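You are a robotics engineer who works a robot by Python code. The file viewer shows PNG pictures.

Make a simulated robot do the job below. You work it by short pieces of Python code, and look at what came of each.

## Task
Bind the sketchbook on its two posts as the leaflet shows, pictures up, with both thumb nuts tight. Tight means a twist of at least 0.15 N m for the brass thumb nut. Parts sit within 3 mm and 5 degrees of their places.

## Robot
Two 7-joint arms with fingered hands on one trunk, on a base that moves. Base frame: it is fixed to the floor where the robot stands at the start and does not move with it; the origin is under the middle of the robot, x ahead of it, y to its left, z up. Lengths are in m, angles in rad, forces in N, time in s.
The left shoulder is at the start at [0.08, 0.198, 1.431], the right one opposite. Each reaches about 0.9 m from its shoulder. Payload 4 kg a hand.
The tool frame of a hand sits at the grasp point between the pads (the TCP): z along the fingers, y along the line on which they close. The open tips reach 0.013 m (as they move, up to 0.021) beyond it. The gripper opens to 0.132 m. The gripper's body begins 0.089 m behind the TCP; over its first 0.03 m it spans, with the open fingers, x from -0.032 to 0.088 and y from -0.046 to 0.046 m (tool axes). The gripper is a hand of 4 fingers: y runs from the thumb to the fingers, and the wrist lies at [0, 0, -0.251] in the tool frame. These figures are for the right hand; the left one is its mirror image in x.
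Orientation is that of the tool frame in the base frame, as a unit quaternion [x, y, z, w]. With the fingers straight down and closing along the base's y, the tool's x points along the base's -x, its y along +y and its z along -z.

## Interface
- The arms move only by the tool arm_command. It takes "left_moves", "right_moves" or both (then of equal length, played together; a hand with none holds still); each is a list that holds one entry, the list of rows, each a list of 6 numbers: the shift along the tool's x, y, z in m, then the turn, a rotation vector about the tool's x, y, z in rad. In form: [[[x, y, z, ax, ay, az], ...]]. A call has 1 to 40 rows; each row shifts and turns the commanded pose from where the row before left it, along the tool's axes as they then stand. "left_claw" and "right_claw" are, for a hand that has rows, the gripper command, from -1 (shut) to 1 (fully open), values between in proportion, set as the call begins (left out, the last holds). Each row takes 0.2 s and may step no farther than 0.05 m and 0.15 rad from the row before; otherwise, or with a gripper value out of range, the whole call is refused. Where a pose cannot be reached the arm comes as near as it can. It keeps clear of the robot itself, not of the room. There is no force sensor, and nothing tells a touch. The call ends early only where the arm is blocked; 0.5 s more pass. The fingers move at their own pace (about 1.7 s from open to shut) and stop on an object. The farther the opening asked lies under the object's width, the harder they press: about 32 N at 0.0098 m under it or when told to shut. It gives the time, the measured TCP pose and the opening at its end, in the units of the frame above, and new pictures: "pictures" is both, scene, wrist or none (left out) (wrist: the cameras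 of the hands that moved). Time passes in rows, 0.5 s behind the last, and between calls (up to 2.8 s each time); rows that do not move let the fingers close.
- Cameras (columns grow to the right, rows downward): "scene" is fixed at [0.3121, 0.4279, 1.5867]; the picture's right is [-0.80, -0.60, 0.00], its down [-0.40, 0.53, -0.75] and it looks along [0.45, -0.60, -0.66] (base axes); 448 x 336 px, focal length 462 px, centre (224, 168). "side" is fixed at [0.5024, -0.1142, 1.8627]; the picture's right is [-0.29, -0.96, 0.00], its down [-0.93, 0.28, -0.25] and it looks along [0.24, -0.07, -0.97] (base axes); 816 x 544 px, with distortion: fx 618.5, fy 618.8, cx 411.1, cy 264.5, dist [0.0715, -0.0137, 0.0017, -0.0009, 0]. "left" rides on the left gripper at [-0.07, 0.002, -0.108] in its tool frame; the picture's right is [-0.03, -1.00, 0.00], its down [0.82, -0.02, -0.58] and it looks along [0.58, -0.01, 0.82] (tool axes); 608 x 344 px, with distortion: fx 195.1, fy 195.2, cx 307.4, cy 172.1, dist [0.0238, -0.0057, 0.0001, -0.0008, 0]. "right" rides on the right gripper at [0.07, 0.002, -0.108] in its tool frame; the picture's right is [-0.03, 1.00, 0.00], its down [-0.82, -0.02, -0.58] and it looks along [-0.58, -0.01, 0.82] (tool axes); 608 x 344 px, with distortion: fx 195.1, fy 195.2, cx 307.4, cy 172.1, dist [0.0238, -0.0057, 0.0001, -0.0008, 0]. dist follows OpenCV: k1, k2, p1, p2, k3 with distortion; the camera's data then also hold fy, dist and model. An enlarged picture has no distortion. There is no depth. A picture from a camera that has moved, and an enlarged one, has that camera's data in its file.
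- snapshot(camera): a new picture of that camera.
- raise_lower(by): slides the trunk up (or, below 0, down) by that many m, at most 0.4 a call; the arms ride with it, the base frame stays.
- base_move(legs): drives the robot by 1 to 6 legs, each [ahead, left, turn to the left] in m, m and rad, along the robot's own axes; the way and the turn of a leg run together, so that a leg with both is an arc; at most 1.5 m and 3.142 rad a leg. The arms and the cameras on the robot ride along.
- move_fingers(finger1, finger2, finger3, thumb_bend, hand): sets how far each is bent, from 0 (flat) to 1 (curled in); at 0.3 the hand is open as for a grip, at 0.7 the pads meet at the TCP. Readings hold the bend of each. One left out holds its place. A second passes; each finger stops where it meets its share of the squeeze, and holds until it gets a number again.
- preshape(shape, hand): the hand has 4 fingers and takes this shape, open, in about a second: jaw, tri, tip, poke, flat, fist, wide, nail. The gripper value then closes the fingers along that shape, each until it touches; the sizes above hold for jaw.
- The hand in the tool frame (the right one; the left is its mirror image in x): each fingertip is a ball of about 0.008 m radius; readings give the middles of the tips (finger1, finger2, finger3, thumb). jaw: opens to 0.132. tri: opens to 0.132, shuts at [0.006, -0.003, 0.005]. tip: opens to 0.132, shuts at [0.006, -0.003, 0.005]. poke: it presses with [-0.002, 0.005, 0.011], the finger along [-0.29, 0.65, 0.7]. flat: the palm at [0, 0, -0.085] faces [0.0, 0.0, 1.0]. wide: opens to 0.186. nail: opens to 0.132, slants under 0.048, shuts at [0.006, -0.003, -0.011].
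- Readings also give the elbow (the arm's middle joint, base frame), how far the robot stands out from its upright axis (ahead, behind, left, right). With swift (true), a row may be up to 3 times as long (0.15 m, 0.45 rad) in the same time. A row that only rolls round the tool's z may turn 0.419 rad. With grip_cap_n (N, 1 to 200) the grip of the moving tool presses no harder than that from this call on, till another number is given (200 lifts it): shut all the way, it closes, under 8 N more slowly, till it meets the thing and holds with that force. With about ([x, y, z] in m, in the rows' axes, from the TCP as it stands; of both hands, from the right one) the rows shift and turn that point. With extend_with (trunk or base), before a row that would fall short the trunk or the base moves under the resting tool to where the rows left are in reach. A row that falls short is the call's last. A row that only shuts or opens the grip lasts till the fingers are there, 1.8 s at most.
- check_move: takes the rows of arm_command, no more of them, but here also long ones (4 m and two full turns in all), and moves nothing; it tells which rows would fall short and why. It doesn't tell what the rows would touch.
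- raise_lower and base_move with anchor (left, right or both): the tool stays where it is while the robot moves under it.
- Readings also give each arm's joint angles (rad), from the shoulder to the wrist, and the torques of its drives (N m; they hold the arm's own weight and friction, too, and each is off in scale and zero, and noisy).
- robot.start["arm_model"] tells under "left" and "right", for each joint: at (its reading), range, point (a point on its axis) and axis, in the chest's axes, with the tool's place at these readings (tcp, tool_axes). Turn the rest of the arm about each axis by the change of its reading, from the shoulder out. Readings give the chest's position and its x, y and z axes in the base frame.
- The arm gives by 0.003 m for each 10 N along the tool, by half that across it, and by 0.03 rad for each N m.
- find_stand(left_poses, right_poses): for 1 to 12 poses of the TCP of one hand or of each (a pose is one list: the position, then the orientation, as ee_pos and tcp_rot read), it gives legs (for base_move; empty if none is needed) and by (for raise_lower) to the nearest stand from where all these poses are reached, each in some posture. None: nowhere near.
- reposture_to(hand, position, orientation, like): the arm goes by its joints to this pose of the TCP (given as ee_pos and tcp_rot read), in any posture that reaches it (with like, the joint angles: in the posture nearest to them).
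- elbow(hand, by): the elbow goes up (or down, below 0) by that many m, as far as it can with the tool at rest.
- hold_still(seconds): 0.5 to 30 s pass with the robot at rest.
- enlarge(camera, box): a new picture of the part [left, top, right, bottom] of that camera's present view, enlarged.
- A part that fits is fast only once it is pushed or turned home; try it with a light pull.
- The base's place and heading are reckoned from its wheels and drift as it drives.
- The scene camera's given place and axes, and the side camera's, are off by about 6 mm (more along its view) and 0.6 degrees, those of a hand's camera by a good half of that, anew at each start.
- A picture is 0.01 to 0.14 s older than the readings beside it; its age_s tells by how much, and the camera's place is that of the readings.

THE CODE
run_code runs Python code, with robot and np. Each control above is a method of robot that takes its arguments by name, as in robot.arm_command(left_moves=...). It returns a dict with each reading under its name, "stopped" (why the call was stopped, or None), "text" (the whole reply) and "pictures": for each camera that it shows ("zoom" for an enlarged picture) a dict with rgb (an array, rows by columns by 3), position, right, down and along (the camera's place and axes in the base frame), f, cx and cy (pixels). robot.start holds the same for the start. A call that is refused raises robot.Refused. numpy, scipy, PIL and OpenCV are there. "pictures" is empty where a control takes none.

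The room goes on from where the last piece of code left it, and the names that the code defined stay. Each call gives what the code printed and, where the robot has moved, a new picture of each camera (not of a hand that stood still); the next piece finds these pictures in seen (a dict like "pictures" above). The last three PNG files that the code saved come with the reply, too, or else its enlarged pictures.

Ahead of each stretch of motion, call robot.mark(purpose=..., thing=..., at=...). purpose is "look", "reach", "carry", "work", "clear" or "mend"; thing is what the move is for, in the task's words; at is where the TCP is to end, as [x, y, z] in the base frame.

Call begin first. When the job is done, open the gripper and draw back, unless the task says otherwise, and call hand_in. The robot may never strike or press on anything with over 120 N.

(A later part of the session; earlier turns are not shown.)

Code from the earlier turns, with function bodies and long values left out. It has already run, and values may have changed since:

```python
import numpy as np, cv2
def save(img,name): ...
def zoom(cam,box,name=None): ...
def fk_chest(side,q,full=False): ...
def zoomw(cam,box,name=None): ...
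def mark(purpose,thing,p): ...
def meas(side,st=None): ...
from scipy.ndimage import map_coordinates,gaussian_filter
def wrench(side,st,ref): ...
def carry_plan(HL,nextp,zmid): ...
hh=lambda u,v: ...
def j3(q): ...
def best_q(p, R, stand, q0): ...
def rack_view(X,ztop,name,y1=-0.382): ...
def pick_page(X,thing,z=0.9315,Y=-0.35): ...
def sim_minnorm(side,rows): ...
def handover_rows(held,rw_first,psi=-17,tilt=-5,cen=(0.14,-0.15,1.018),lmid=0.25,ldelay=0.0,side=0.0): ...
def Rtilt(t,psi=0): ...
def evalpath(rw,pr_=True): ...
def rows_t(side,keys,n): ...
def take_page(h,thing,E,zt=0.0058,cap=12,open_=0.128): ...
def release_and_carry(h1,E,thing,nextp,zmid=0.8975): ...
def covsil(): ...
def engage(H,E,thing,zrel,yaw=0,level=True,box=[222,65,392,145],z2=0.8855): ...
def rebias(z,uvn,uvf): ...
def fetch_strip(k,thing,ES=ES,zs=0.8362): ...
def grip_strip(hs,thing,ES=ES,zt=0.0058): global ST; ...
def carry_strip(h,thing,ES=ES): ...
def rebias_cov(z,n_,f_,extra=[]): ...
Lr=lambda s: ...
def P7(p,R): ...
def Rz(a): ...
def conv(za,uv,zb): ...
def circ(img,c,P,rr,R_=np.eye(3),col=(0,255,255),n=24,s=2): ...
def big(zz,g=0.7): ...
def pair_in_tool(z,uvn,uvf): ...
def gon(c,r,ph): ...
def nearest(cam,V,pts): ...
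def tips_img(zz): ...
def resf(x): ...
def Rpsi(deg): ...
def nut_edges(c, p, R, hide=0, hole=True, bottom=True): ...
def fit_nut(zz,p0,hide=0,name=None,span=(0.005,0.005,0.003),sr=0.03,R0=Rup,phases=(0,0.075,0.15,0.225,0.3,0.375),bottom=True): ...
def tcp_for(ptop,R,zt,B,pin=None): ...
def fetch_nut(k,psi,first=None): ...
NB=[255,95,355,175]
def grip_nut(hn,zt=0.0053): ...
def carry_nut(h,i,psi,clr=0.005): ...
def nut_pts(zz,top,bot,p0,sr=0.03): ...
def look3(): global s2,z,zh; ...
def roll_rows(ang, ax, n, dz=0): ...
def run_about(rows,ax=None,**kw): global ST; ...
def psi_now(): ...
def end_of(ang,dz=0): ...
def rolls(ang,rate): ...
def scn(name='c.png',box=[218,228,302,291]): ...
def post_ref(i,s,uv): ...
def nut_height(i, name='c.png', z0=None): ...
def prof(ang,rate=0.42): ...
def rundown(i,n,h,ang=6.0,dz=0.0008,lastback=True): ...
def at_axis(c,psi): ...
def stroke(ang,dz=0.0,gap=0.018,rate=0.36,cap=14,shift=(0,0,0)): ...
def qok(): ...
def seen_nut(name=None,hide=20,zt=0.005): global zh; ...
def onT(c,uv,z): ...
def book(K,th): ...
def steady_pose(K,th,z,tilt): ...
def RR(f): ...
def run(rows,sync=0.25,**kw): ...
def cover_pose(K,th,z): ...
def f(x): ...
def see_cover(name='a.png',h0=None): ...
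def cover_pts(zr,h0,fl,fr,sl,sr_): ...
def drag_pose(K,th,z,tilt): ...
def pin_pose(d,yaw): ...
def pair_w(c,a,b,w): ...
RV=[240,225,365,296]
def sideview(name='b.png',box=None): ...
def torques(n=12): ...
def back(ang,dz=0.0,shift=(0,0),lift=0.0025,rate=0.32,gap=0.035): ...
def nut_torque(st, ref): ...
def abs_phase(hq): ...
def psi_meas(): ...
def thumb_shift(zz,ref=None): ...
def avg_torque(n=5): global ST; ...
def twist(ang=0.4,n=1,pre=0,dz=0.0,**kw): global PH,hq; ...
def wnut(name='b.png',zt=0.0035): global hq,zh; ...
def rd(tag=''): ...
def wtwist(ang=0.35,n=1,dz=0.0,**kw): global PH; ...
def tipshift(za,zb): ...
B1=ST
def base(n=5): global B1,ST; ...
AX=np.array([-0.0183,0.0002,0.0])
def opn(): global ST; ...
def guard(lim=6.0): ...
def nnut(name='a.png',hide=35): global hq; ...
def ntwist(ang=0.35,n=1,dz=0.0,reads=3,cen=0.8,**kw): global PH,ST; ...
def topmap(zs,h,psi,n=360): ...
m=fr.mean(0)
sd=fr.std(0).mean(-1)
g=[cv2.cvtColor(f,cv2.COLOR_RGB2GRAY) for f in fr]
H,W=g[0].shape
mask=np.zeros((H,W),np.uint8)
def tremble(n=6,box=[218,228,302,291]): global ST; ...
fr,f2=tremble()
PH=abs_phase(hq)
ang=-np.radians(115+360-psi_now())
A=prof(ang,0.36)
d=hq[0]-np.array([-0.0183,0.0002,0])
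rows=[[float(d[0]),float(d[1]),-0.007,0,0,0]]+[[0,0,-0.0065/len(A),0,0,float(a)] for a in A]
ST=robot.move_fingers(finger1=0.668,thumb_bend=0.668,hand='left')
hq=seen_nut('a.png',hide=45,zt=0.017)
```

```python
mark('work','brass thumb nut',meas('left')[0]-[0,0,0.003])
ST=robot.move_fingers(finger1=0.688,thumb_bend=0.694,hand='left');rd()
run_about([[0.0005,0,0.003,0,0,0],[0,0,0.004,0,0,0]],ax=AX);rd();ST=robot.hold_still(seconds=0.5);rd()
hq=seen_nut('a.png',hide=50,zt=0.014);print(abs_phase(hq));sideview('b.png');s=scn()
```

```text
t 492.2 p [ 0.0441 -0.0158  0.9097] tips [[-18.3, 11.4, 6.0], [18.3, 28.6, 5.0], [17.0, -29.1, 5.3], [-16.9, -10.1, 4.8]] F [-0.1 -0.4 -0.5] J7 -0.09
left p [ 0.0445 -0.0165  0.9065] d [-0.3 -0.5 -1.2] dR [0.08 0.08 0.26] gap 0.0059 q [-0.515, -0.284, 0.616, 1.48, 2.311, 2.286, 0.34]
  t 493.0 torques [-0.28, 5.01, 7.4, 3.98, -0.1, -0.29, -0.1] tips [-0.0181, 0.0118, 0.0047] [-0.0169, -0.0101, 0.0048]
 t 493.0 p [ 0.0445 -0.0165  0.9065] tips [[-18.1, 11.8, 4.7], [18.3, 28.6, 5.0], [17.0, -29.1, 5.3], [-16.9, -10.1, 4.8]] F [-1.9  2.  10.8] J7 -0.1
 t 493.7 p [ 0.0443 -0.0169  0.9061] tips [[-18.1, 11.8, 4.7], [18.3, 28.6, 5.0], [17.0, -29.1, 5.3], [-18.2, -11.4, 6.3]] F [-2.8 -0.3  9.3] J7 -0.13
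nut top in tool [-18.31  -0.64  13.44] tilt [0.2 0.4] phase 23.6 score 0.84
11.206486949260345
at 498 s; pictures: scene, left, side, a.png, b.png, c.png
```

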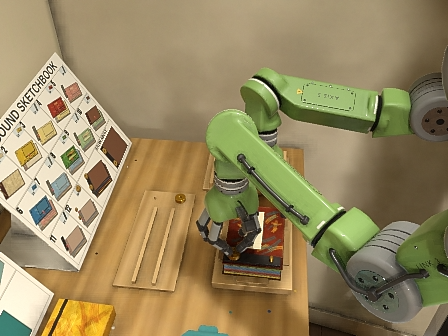

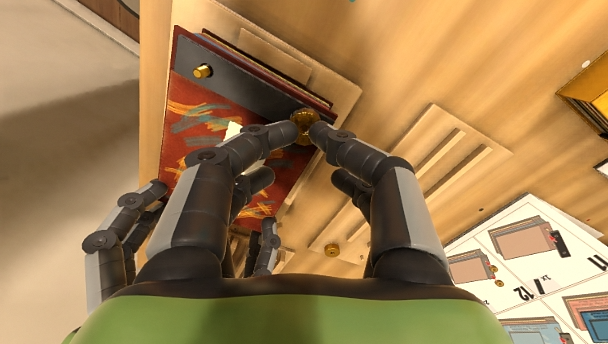

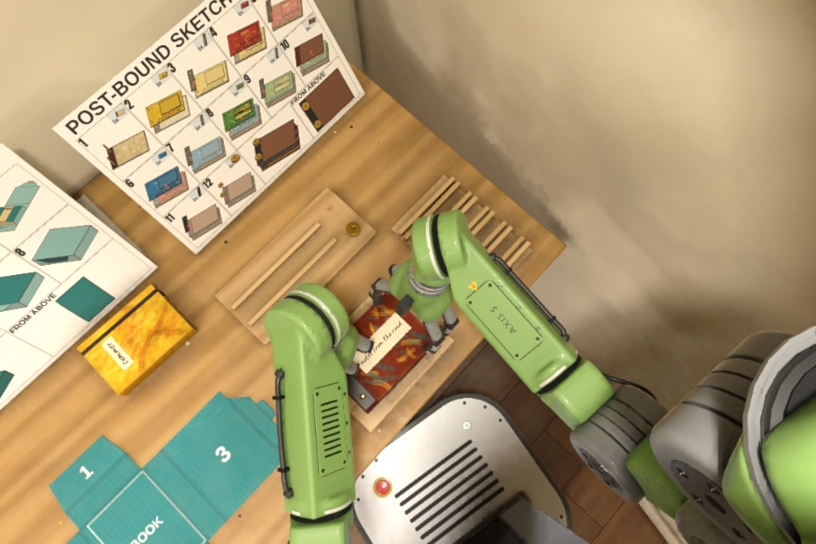

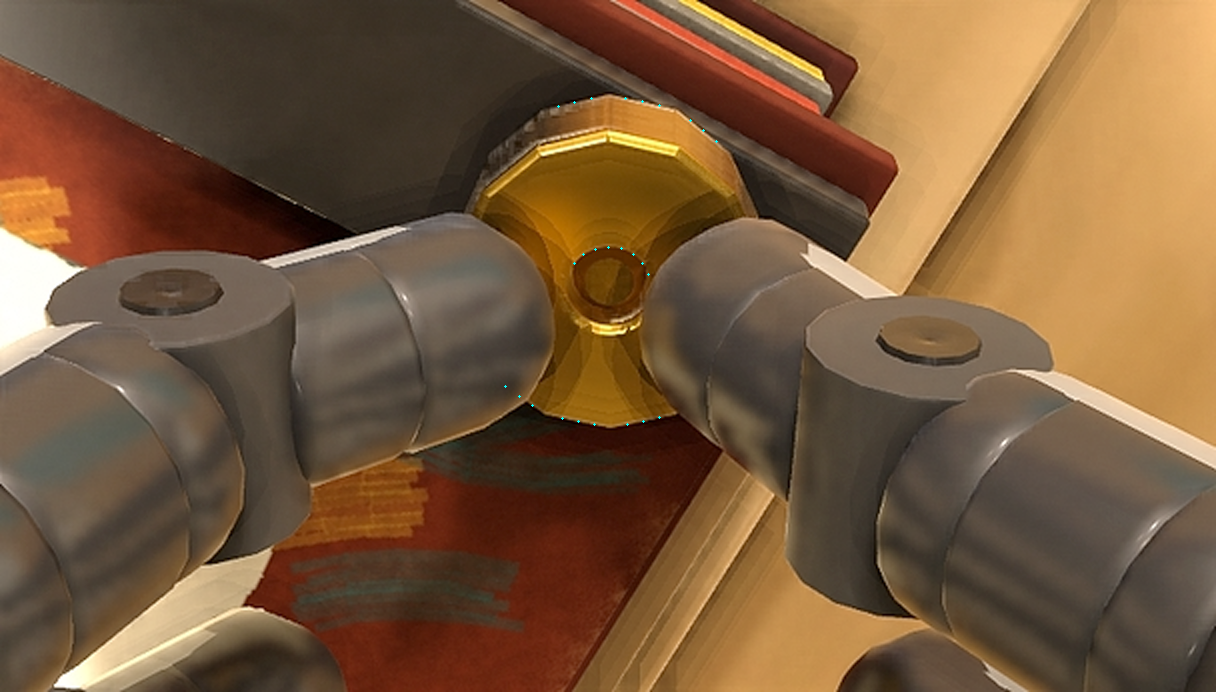

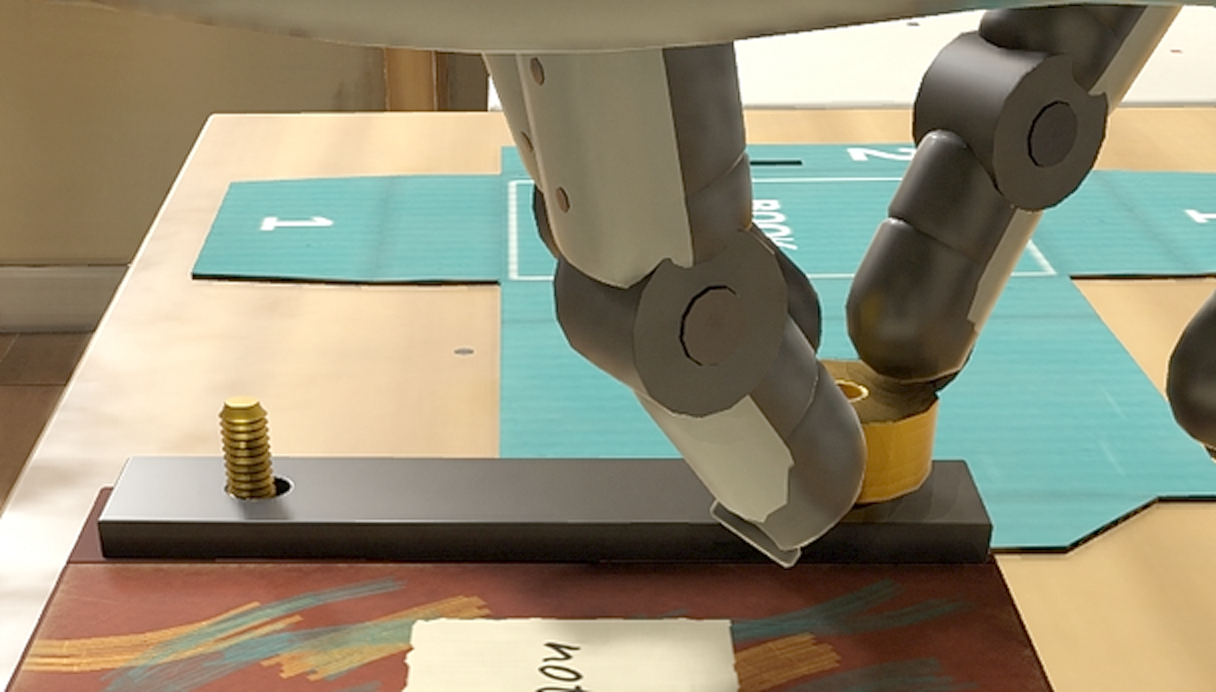

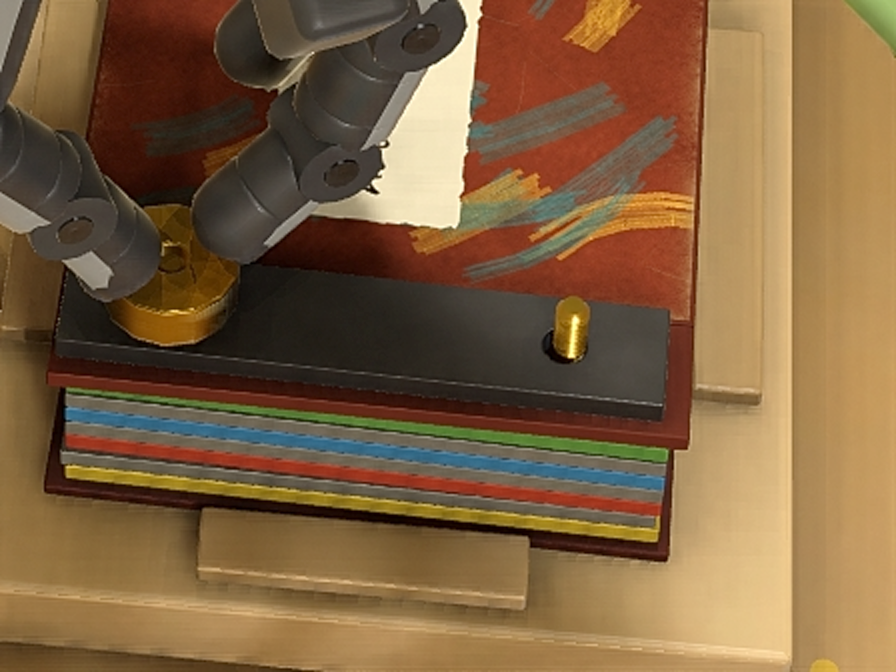

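```python
def tguard():
    f=np.array(ST['left_fingertips']);F=wrench('left',ST,B1)
    if max(abs(f[0][1]),abs(f[3][1]))>0.0155 or np.linalg.norm(F[:2])>14 or F[2]>60:
        rd('BACK OFF');run_about([[0,0,-0.012,0,0,0]],ax=AX);return False
    return True
def reads(n=4):
    global ST
    J=[ST['left_joint torques']]
    for k in range(n-1): ST=robot.hold_still(seconds=0.5);J.append(ST['left_joint torques'])
    J=np.array(J);rd();print('   J7',J[:,6],'mean',nut_torque({'left_joint angles':ST['left_joint angles'],'left_joint torques':J.mean(0)},B1));return J
PH=abs_phase(hq)
mark('work','brass thumb nut',meas('left')[0])
run_about([[0,0,0.004,0,0,0]]*2,ax=AX);rd()
if tguard():
    J=reads(3)
    hq=seen_nut('a.png',hide=50,zt=0.012);print(abs_phase(hq));sideview('b.png')
```

```text
left p [ 0.0433 -0.0174  0.9048] d [-1.4 -1.5  5.1] dR [0.33 0.15 0.62] gap 0.0072 q [-0.518, -0.272, 0.607, 1.468, 2.313, 2.281, 0.349]
  t 499.0 torques [-0.16, 2.17, 2.93, 0.98, -0.08, -0.99, -0.16] tips [-0.0181, 0.0106, 0.0046] [-0.018, -0.0113, 0.0047]
 t 499.0 p [ 0.0433 -0.0174  0.9048] tips [[-18.1, 10.6, 4.6], [18.3, 28.6, 5.0], [17.0, -29.1, 5.3], [-18.0, -11.3, 4.7]] F [-4.9  4.2 24.7] J7 -0.16
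 t 500.4 p [ 0.0461 -0.0177  0.9022] tips [[-17.7, 14.5, 5.5], [18.3, 28.6, 5.0], [17.0, -29.1, 5.3], [-17.4, -10.1, 6.3]] F [-0.6  0.2 18.7] J7 -0.14
   J7 [-0.16 -0.16 -0.14] mean Fx 2.1 Fy -0.7 twist 0.095 (drive 7 alone 0.107)
nut top in tool [-20.8    0.21  10.22] tilt [-0.   0.5] phase 23.8 score 0.85
11.412192465304578
at 503 s; pictures: scene, left, side, a.png, b.png
```

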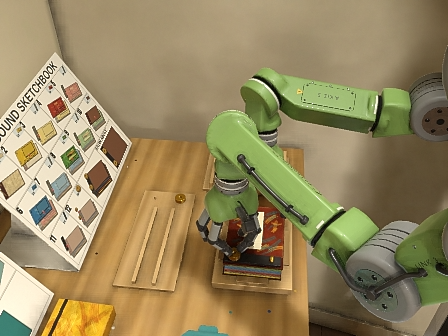

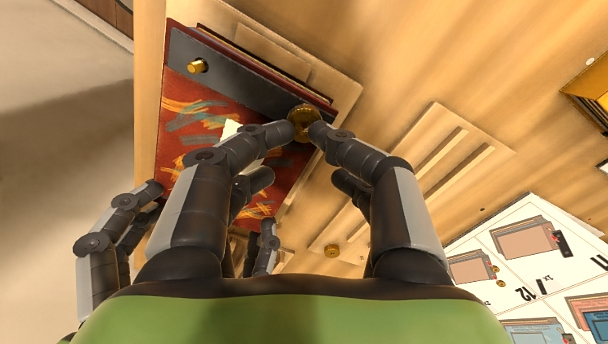

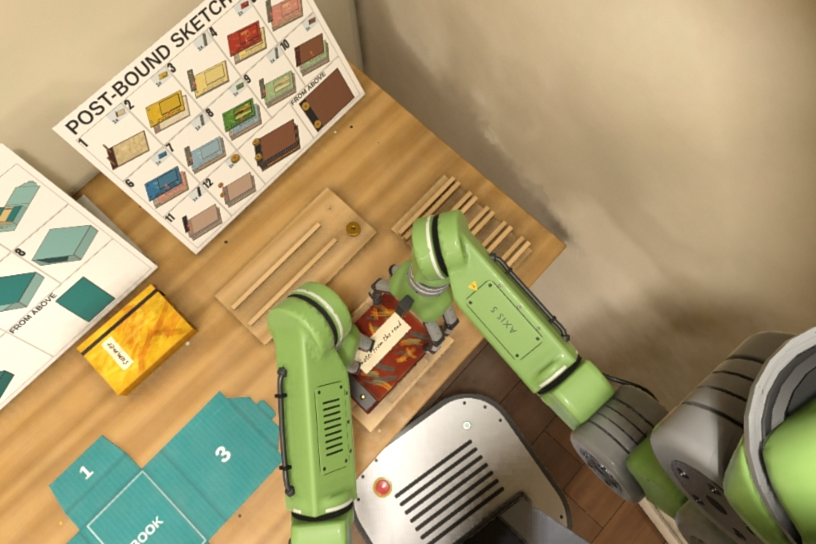

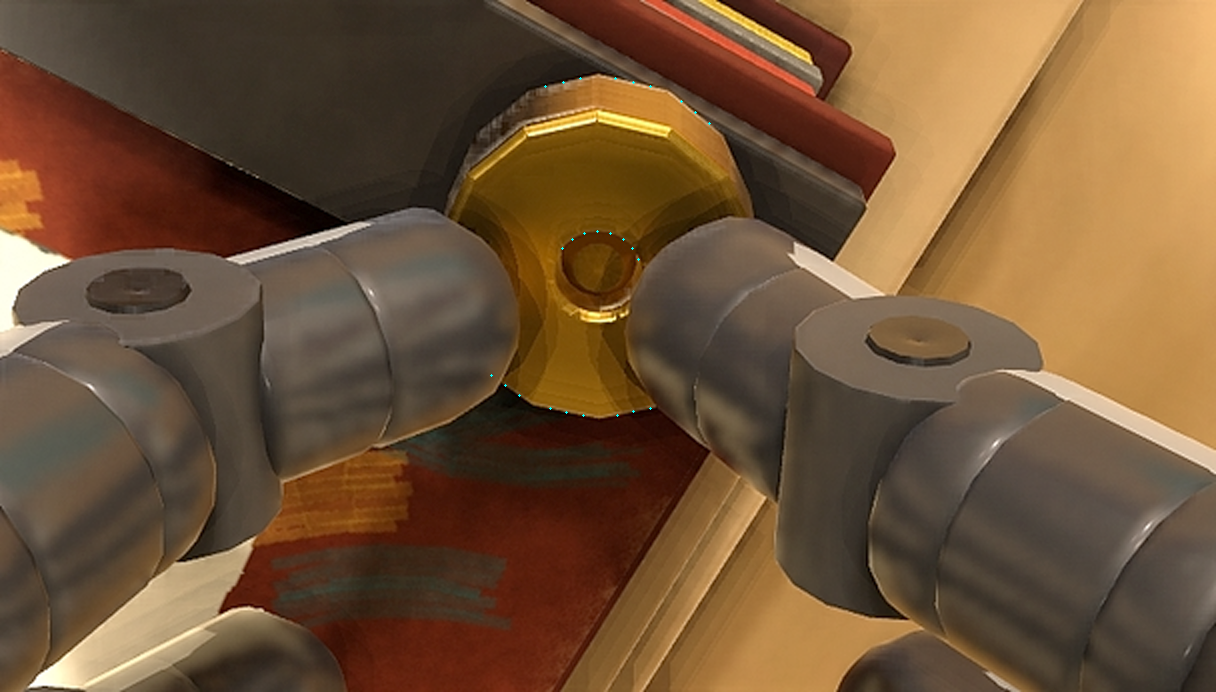

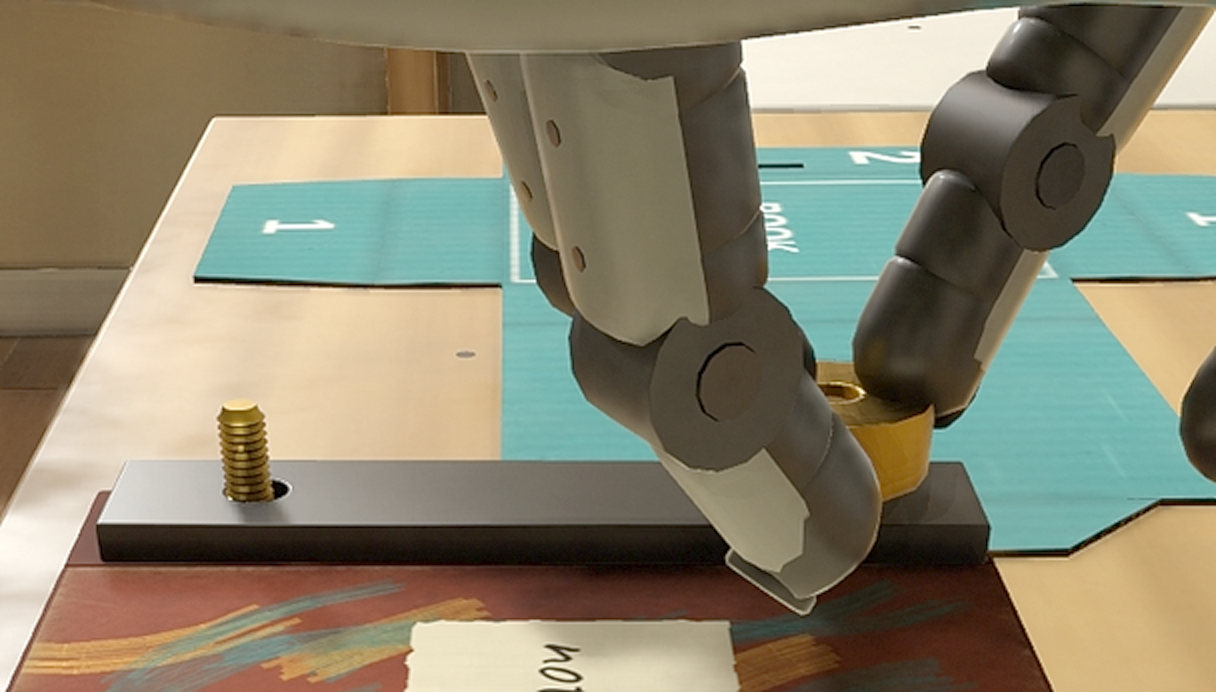

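```python
def stwist(rows_a,dx=0.0,dz=0.0,zt=0.011,swift=False,n=4):
    global hq,PH
    mark('work','brass thumb nut',end_of(sum(rows_a))-[0,0,0.0055])
    k=len(rows_a);run_about([[dx/k,0,dz/k,0,0,a] for a in rows_a],ax=AX,**({'swift':True} if swift else {}));rd();print('   first',nut_torque(ST,B1))
    if tguard(): reads(n)
    hq=seen_nut('a.png',hide=50,zt=zt);ph=abs_phase(hq);print('psi %.0f advanced %.1f'%(psi_now(),(ph-PH+3)%(360/14)-3));PH=ph
PH=abs_phase(hq)
stwist([0.07,0.07,0.06],dx=-0.001);sideview('b.png')
```

```text
left p [ 0.0428 -0.0209  0.9026] d [ 1.8 -4.7  2.9] dR [-0.02 -0.16  0.36] gap 0.0094 q [-0.527, -0.288, 0.625, 1.463, 2.328, 2.258, 0.171]
  t 504.8 torques [1.94, -1.54, 1.25, 0.35, -1.29, -0.36, -0.13] tips [-0.018, 0.0148, 0.0059] [-0.0183, -0.0106, 0.0049]
 t 504.8 p [ 0.0428 -0.0209  0.9026] tips [[-18.0, 14.8, 5.9], [18.3, 28.6, 5.0], [17.0, -29.1, 5.3], [-18.3, -10.6, 4.9]] F [-0.8 -7.2 19. ] J7 -0.13
   first Fx -5.5 Fy -2.3 twist 0.043 (drive 7 alone 0.084)
 t 506.9 p [ 0.0428 -0.0209  0.9027] tips [[-17.6, 15.7, 5.6], [18.3, 28.6, 5.0], [17.0, -29.1, 5.3], [-18.3, -10.6, 4.9]] F [-1.3 -6.6 19.7] J7 -0.26
   J7 [-0.13 -0.32 -0.26 -0.26] mean Fx -6.5 Fy -2.3 twist 0.156 (drive 7 alone 0.196)
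nut top in tool [-20.44   3.06  10.19] tilt [0.1 0.1] phase 11.3 score 0.44
psi 104 advanced -1.3
at 510 s; pictures: scene, left, side, a.png, b.png
```

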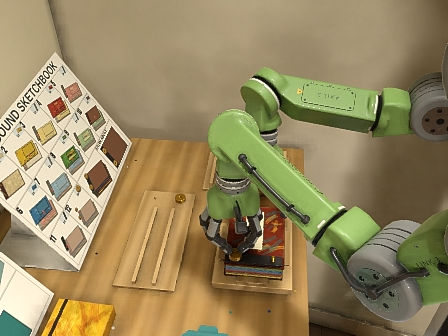

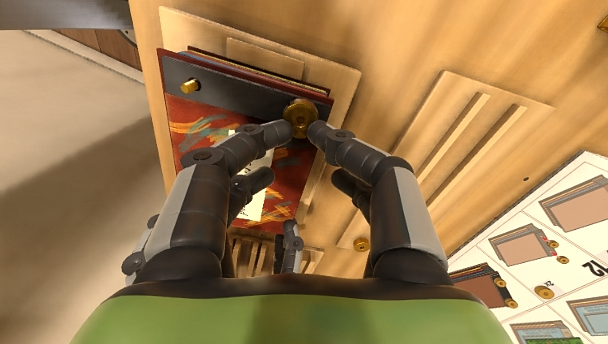

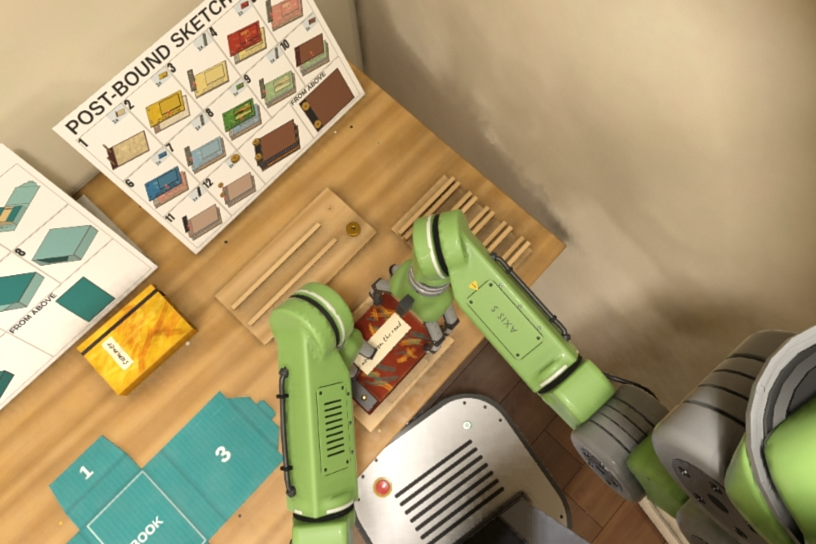

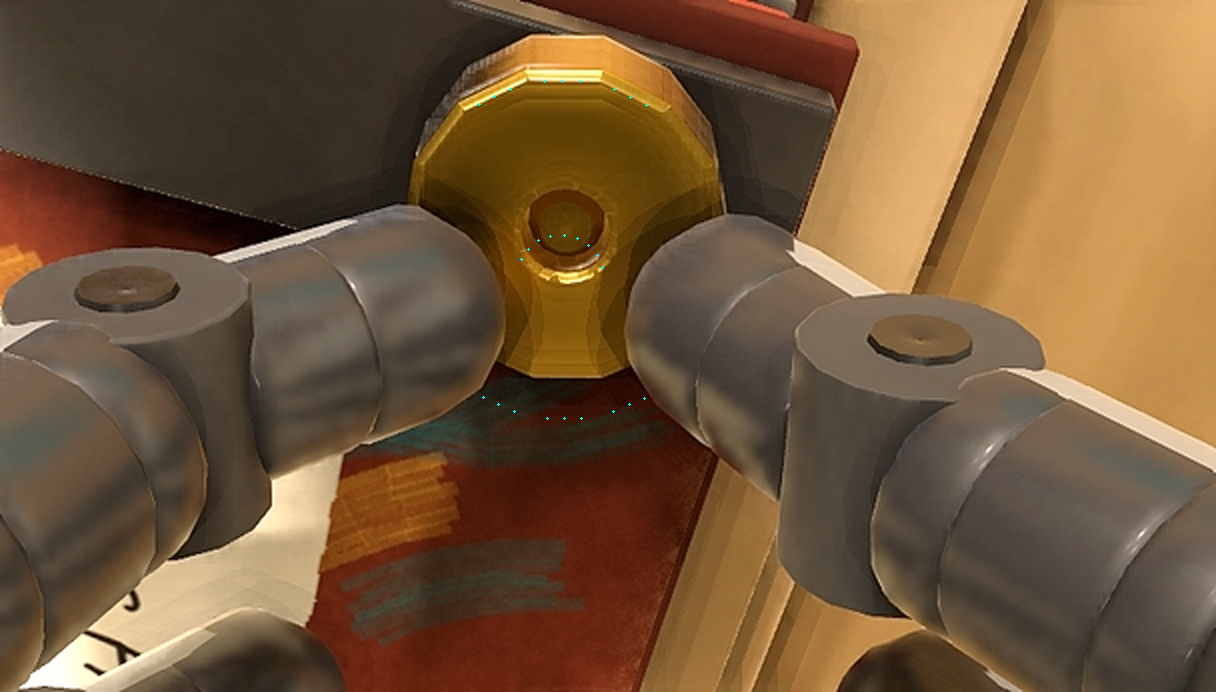

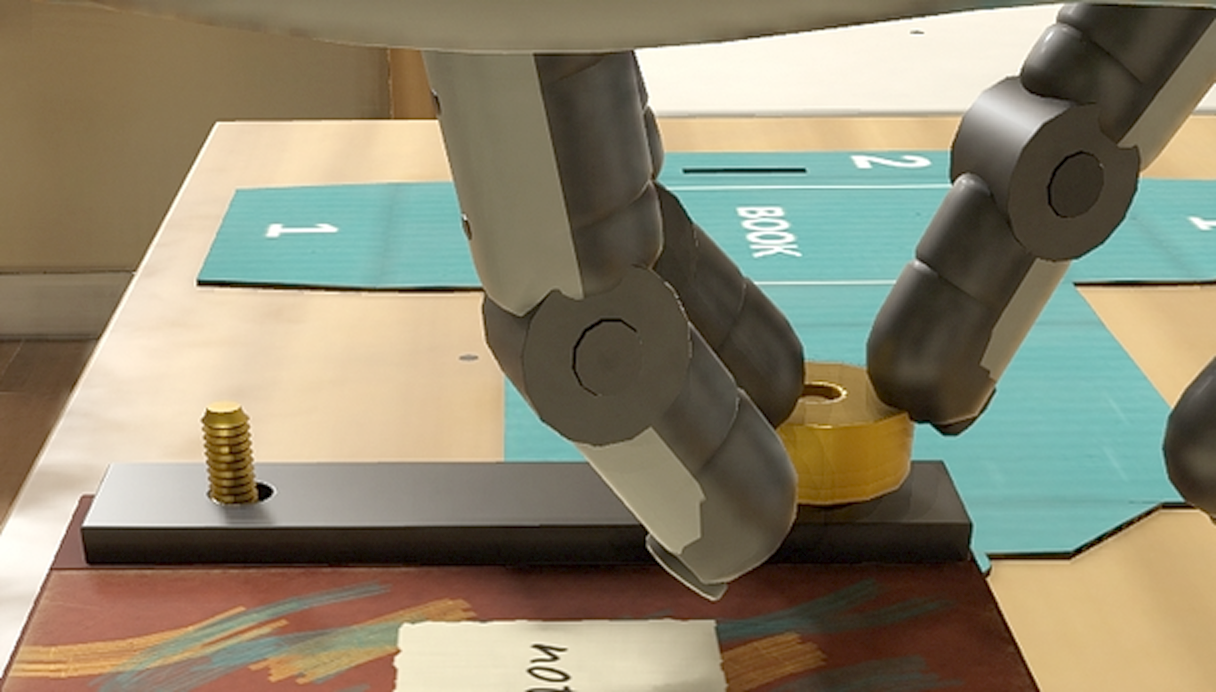

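```python
def twist_about(J,pn):
    q=ST['left_joint angles'];P_,R_,pts,axs=fk_chest('left',q,True);c_=P_+R_@np.array(pn)
    d=np.mean(np.atleast_2d(J),0)-np.array(B1['left_joint torques'])
    A=np.array([[*(np.cross(axs[i],c_-pts[i])@R_),axs[i]@R_[:,2]] for i in range(7)])
    sg=np.array([0.8,0.8,0.8,0.5,0.08,0.08,0.015]);x=np.linalg.lstsq(A/sg[:,None],d/sg,rcond=None)[0]
    return 'on nut: F %s twist %.3f'%(x[:3].round(1),x[3])
J=reads(8)
zh=zoomw('left',NB);hq=fit_nut(zh,[-0.0243,0.003,0.0102],span=(0.002,0.002,0.002),hide=30,sr=0.01,name='a.png');PH=abs_phase(hq);print(PH)
print(twist_about(J,hq[0]),twist_about(J[:4],hq[0]),twist_about(J[4:],hq[0]));s=scn()
```

```text
t 517.6 p [ 0.0427 -0.021   0.9028] tips [[-17.6, 15.7, 5.6], [18.3, 28.6, 5.0], [17.0, -29.1, 5.3], [-18.3, -10.6, 4.9]] F [-2.2 -6.5 20.8] J7 -0.29
   J7 [-0.26 -0.31 -0.25 -0.31 -0.33 -0.26 -0.33 -0.29] mean Fx -6.5 Fy -2.5 twist 0.203 (drive 7 alone 0.246)
nut top in tool [-23.92   2.53  10.76] tilt [0.  0.3] phase 11.4 score 0.76
10.178765235266745
on nut: F [-8.  -2.2 18.5] twist 0.172 on nut: F [-8.2 -2.2 18.5] twist 0.164 on nut: F [-7.9 -2.3 18.6] twist 0.181
at 520 s; pictures: scene, side, a.png, c.png
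```

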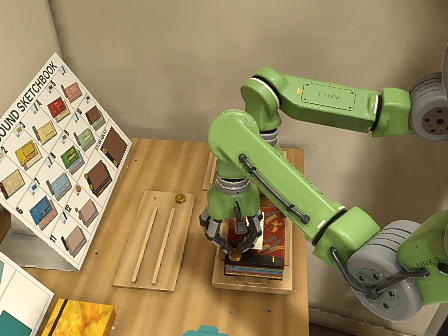

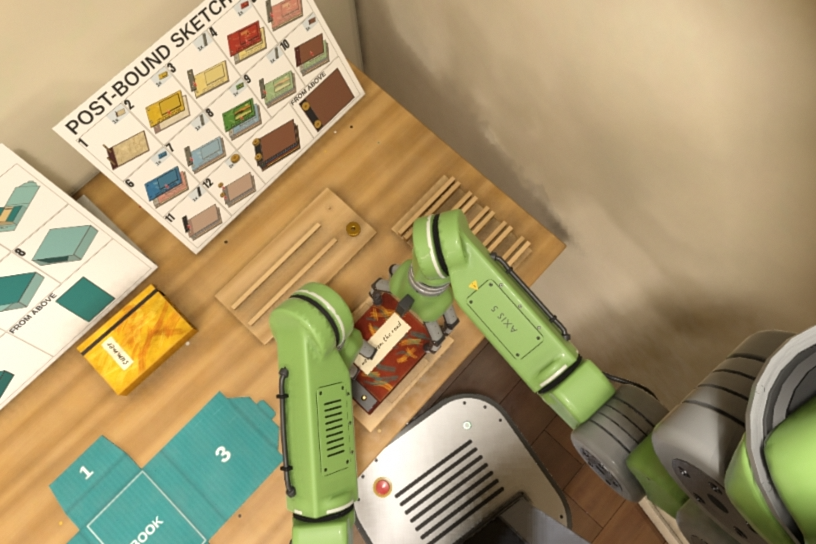

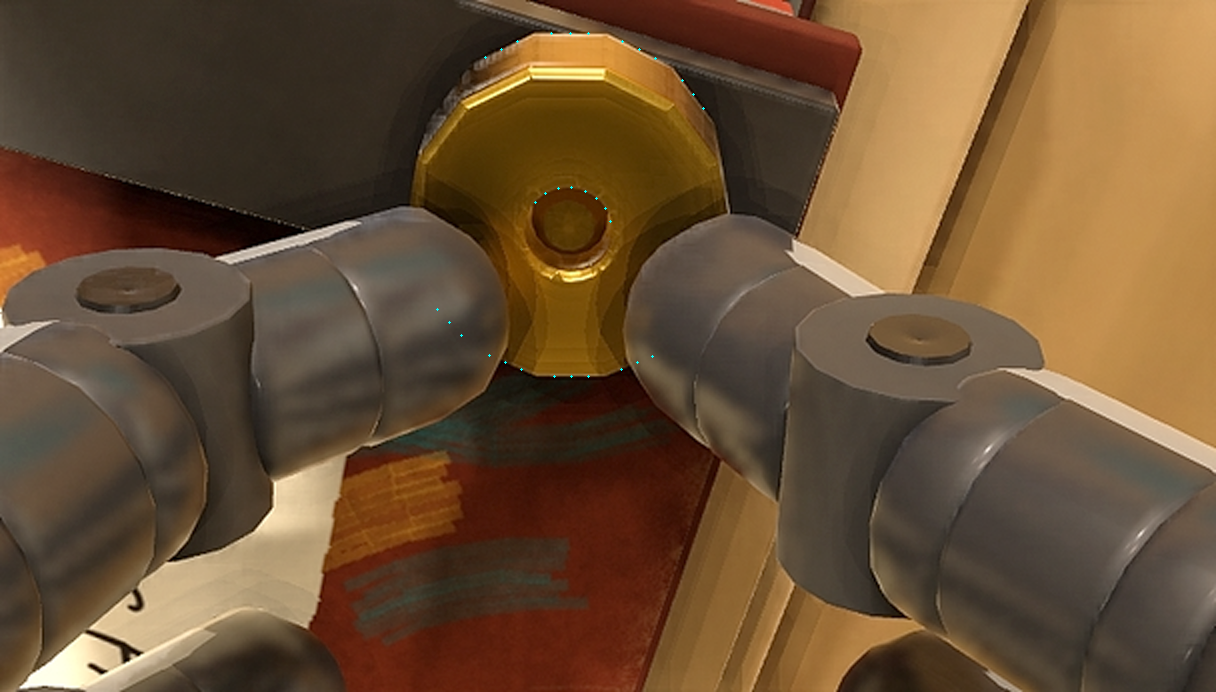

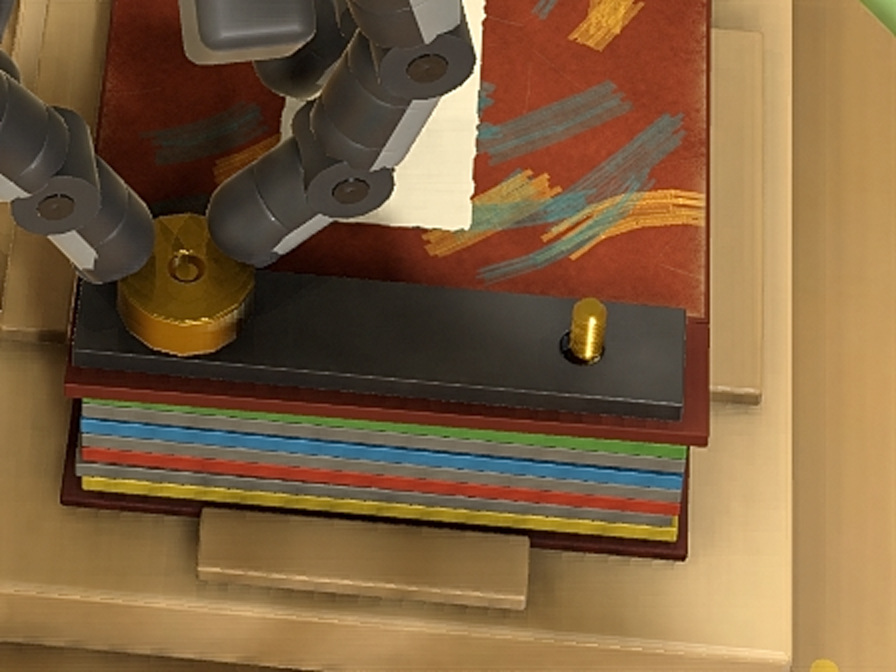

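```python
AX=np.array([-0.0235,0.0025,0.0])
def stwist(rows_a,dx=0.0,dy=0.0,dz=0.0,swift=False,n=4):
    global hq,PH,zh
    mark('work','brass thumb nut',meas('left')[0])
    k=len(rows_a);run_about([[dx/k,dy/k,dz/k,0,0,a] for a in rows_a],ax=AX,**({'swift':True} if swift else {}));rd();J=[ST['left_joint torques']];print('   first',twist_about(J,hq[0]))
    if tguard(): J=reads(n)
    zh=zoomw('left',NB);hq=fit_nut(zh,hq[0],span=(0.004,0.004,0.003),hide=30,sr=0.01,name='a.png');ph=abs_phase(hq)
    print('psi %.0f advanced %.1f'%(psi_now(),(ph-PH+3)%(360/14)-3),twist_about(J,hq[0]));PH=ph
def tguard():
    f=np.array(ST['left_fingertips']);F=wrench('left',ST,B1)
    if np.linalg.norm(F[:2])>16 or F[2]>60:
        rd('BACK OFF');run_about([[0,0,-0.012,0,0,0]],ax=AX);return False
    return True
ST=robot.move_fingers(finger1=0.70,thumb_bend=0.706,hand='left');rd();print(twist_about([ST['left_joint torques']],hq[0]))
if tguard(): stwist([0.06,0.06],dx=-0.001)
sideview('b.png')
```

```text
t 524.7 p [ 0.0427 -0.0218  0.9046] tips [[-18.8, 12.1, 6.2], [18.3, 28.6, 5.0], [17.0, -29.1, 5.3], [-18.2, -9.5, 6.1]] F [-1.5 -7.  20.6] J7 -0.24
on nut: F [-8.7 -3.2 19.7] twist 0.097
left p [ 0.0378 -0.0233  0.9056] d [-0.2 -7.2  5.9] dR [-0.54 -0.22  0.57] gap 0.0048 q [-0.534, -0.305, 0.637, 1.471, 2.339, 2.25, 0.07]
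  t 525.8 torques [3.16, -2.93, -0.09, -1.08, -2.38, -0.46, -0.25] tips [-0.0177, 0.0109, 0.0051] [-0.0177, -0.0076, 0.0055]
 t 525.8 p [ 0.0378 -0.0233  0.9056] tips [[-17.7, 10.9, 5.1], [18.8, 30.6, 6.2], [17.0, -29.1, 5.3], [-17.7, -7.6, 5.5]] F [ -2.5 -10.6  21.7] J7 -0.25
   first on nut: F [-13.3  -2.2  19.2] twist 0.119
 t 528.0 p [ 0.0377 -0.0232  0.9055] tips [[-18.9, 11.5, 5.8], [18.8, 30.6, 6.2], [17.0, -29.1, 5.3], [-17.2, -8.8, 6.6]] F [ -1.2 -12.6  18.8] J7 -0.24
   J7 [-0.25 -0.22 -0.27 -0.24] mean Fx -11.7 Fy -2.4 twist 0.157 (drive 7 alone 0.199)
nut top in tool [-25.17   0.07  11.2 ] tilt [-0.1 -0. ] phase 5.4 score 0.67
psi 97 advanced 0.9 on nut: F [-13.1  -2.3  18.1] twist 0.140
at 531 s; pictures: scene, left, side, a.png, b.png
```

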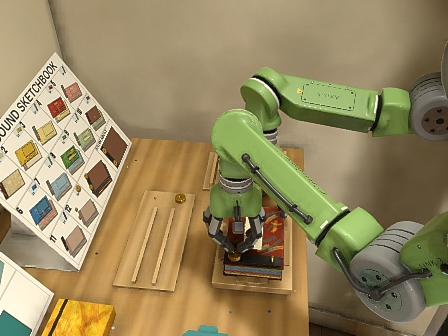

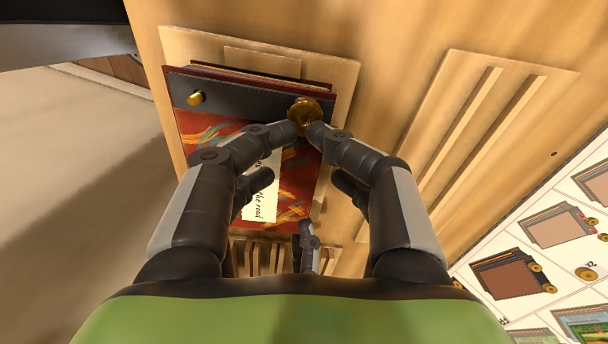

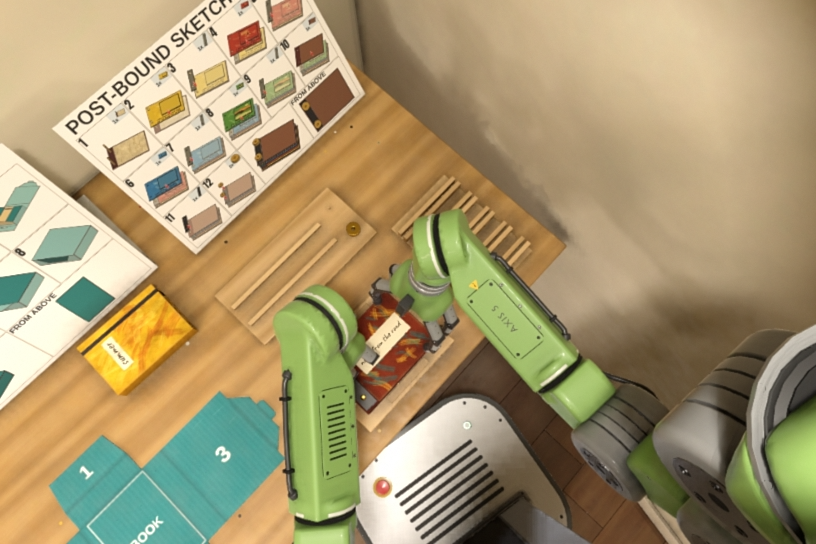

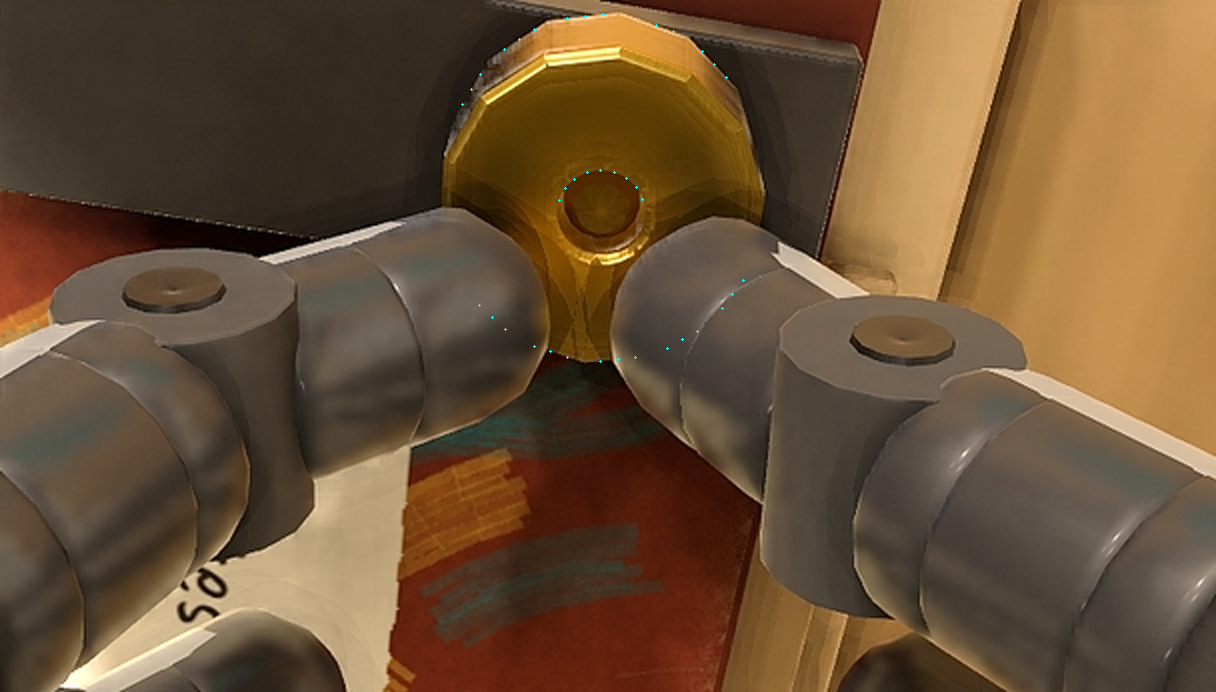

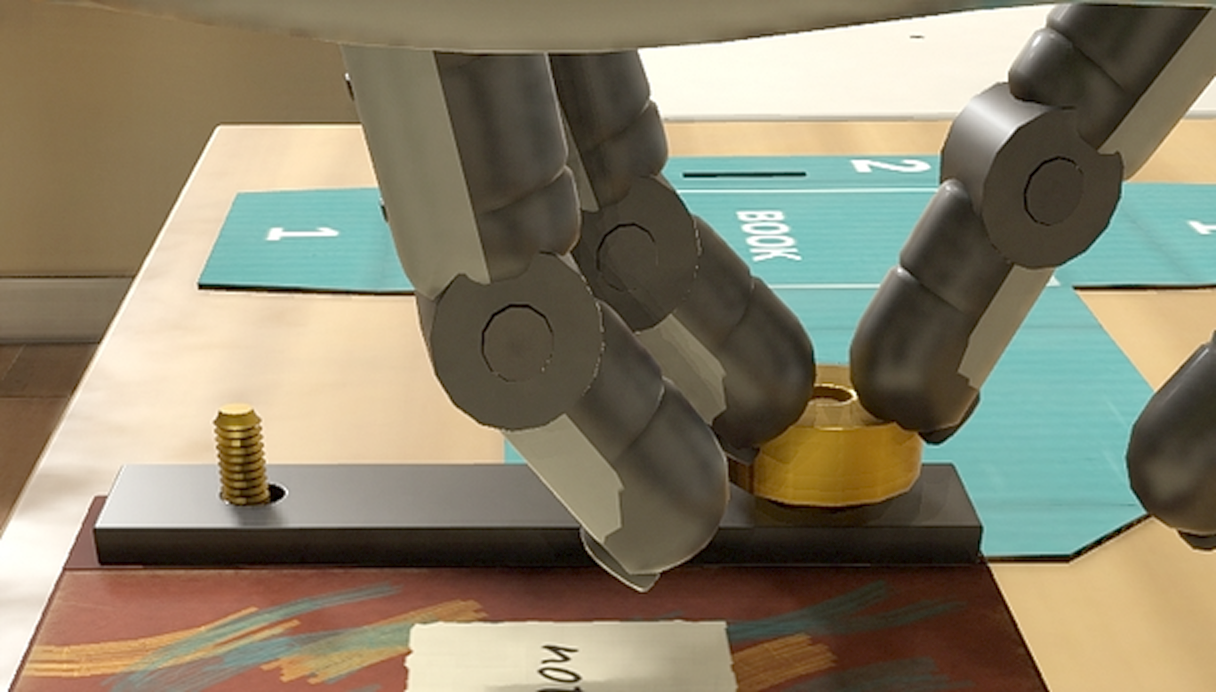

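```python
AX=np.array([-0.0181,0.0,0.0])
mark('work','brass thumb nut',meas('left')[0]+[0,0.006,0.005])
run_about([[0.003,0,-0.006,0,0,0],[0.001,0,-0.006,0,0,0],[-0.004,0,-0.005,0,0,0]],ax=AX);base(6);rd()
hq=seen_nut('a.png',hide=50,zt=0.018);PH=abs_phase(hq);print(PH);sideview('b.png');s=scn()
```

```text
left p [ 0.0375 -0.0157  0.9102] d [-0.5  0.4 -6.5] dR [ 0.16 -0.03  0.42] gap 0.0002 q [-0.531, -0.326, 0.667, 1.478, 2.302, 2.295, 0.03]
  t 532.1 torques [-0.76, 6.74, 11.36, 6.03, -0.11, 0.05, -0.09] tips [-0.0181, 0.0072, 0.0051] [-0.0184, -0.0081, 0.0052]
free [-0.073  7.182 10.977  6.663 -0.11  -0.027 -0.078] [-0.09 -0.1  -0.04 -0.05 -0.05 -0.14]
 t 535.6 p [ 0.0387 -0.017   0.9124] tips [[-17.4, 8.5, 5.2], [18.8, 30.6, 6.2], [17.0, -29.1, 5.3], [-18.4, -8.1, 5.2]] F [-0.  -1.  -0.2] J7 -0.14
nut top in tool [-18.39   0.43  18.22] tilt [0.1 0.6] phase 4.3 score 0.62
10.22545062302872
at 539 s; pictures: scene, left, side, a.png, b.png, c.png
```

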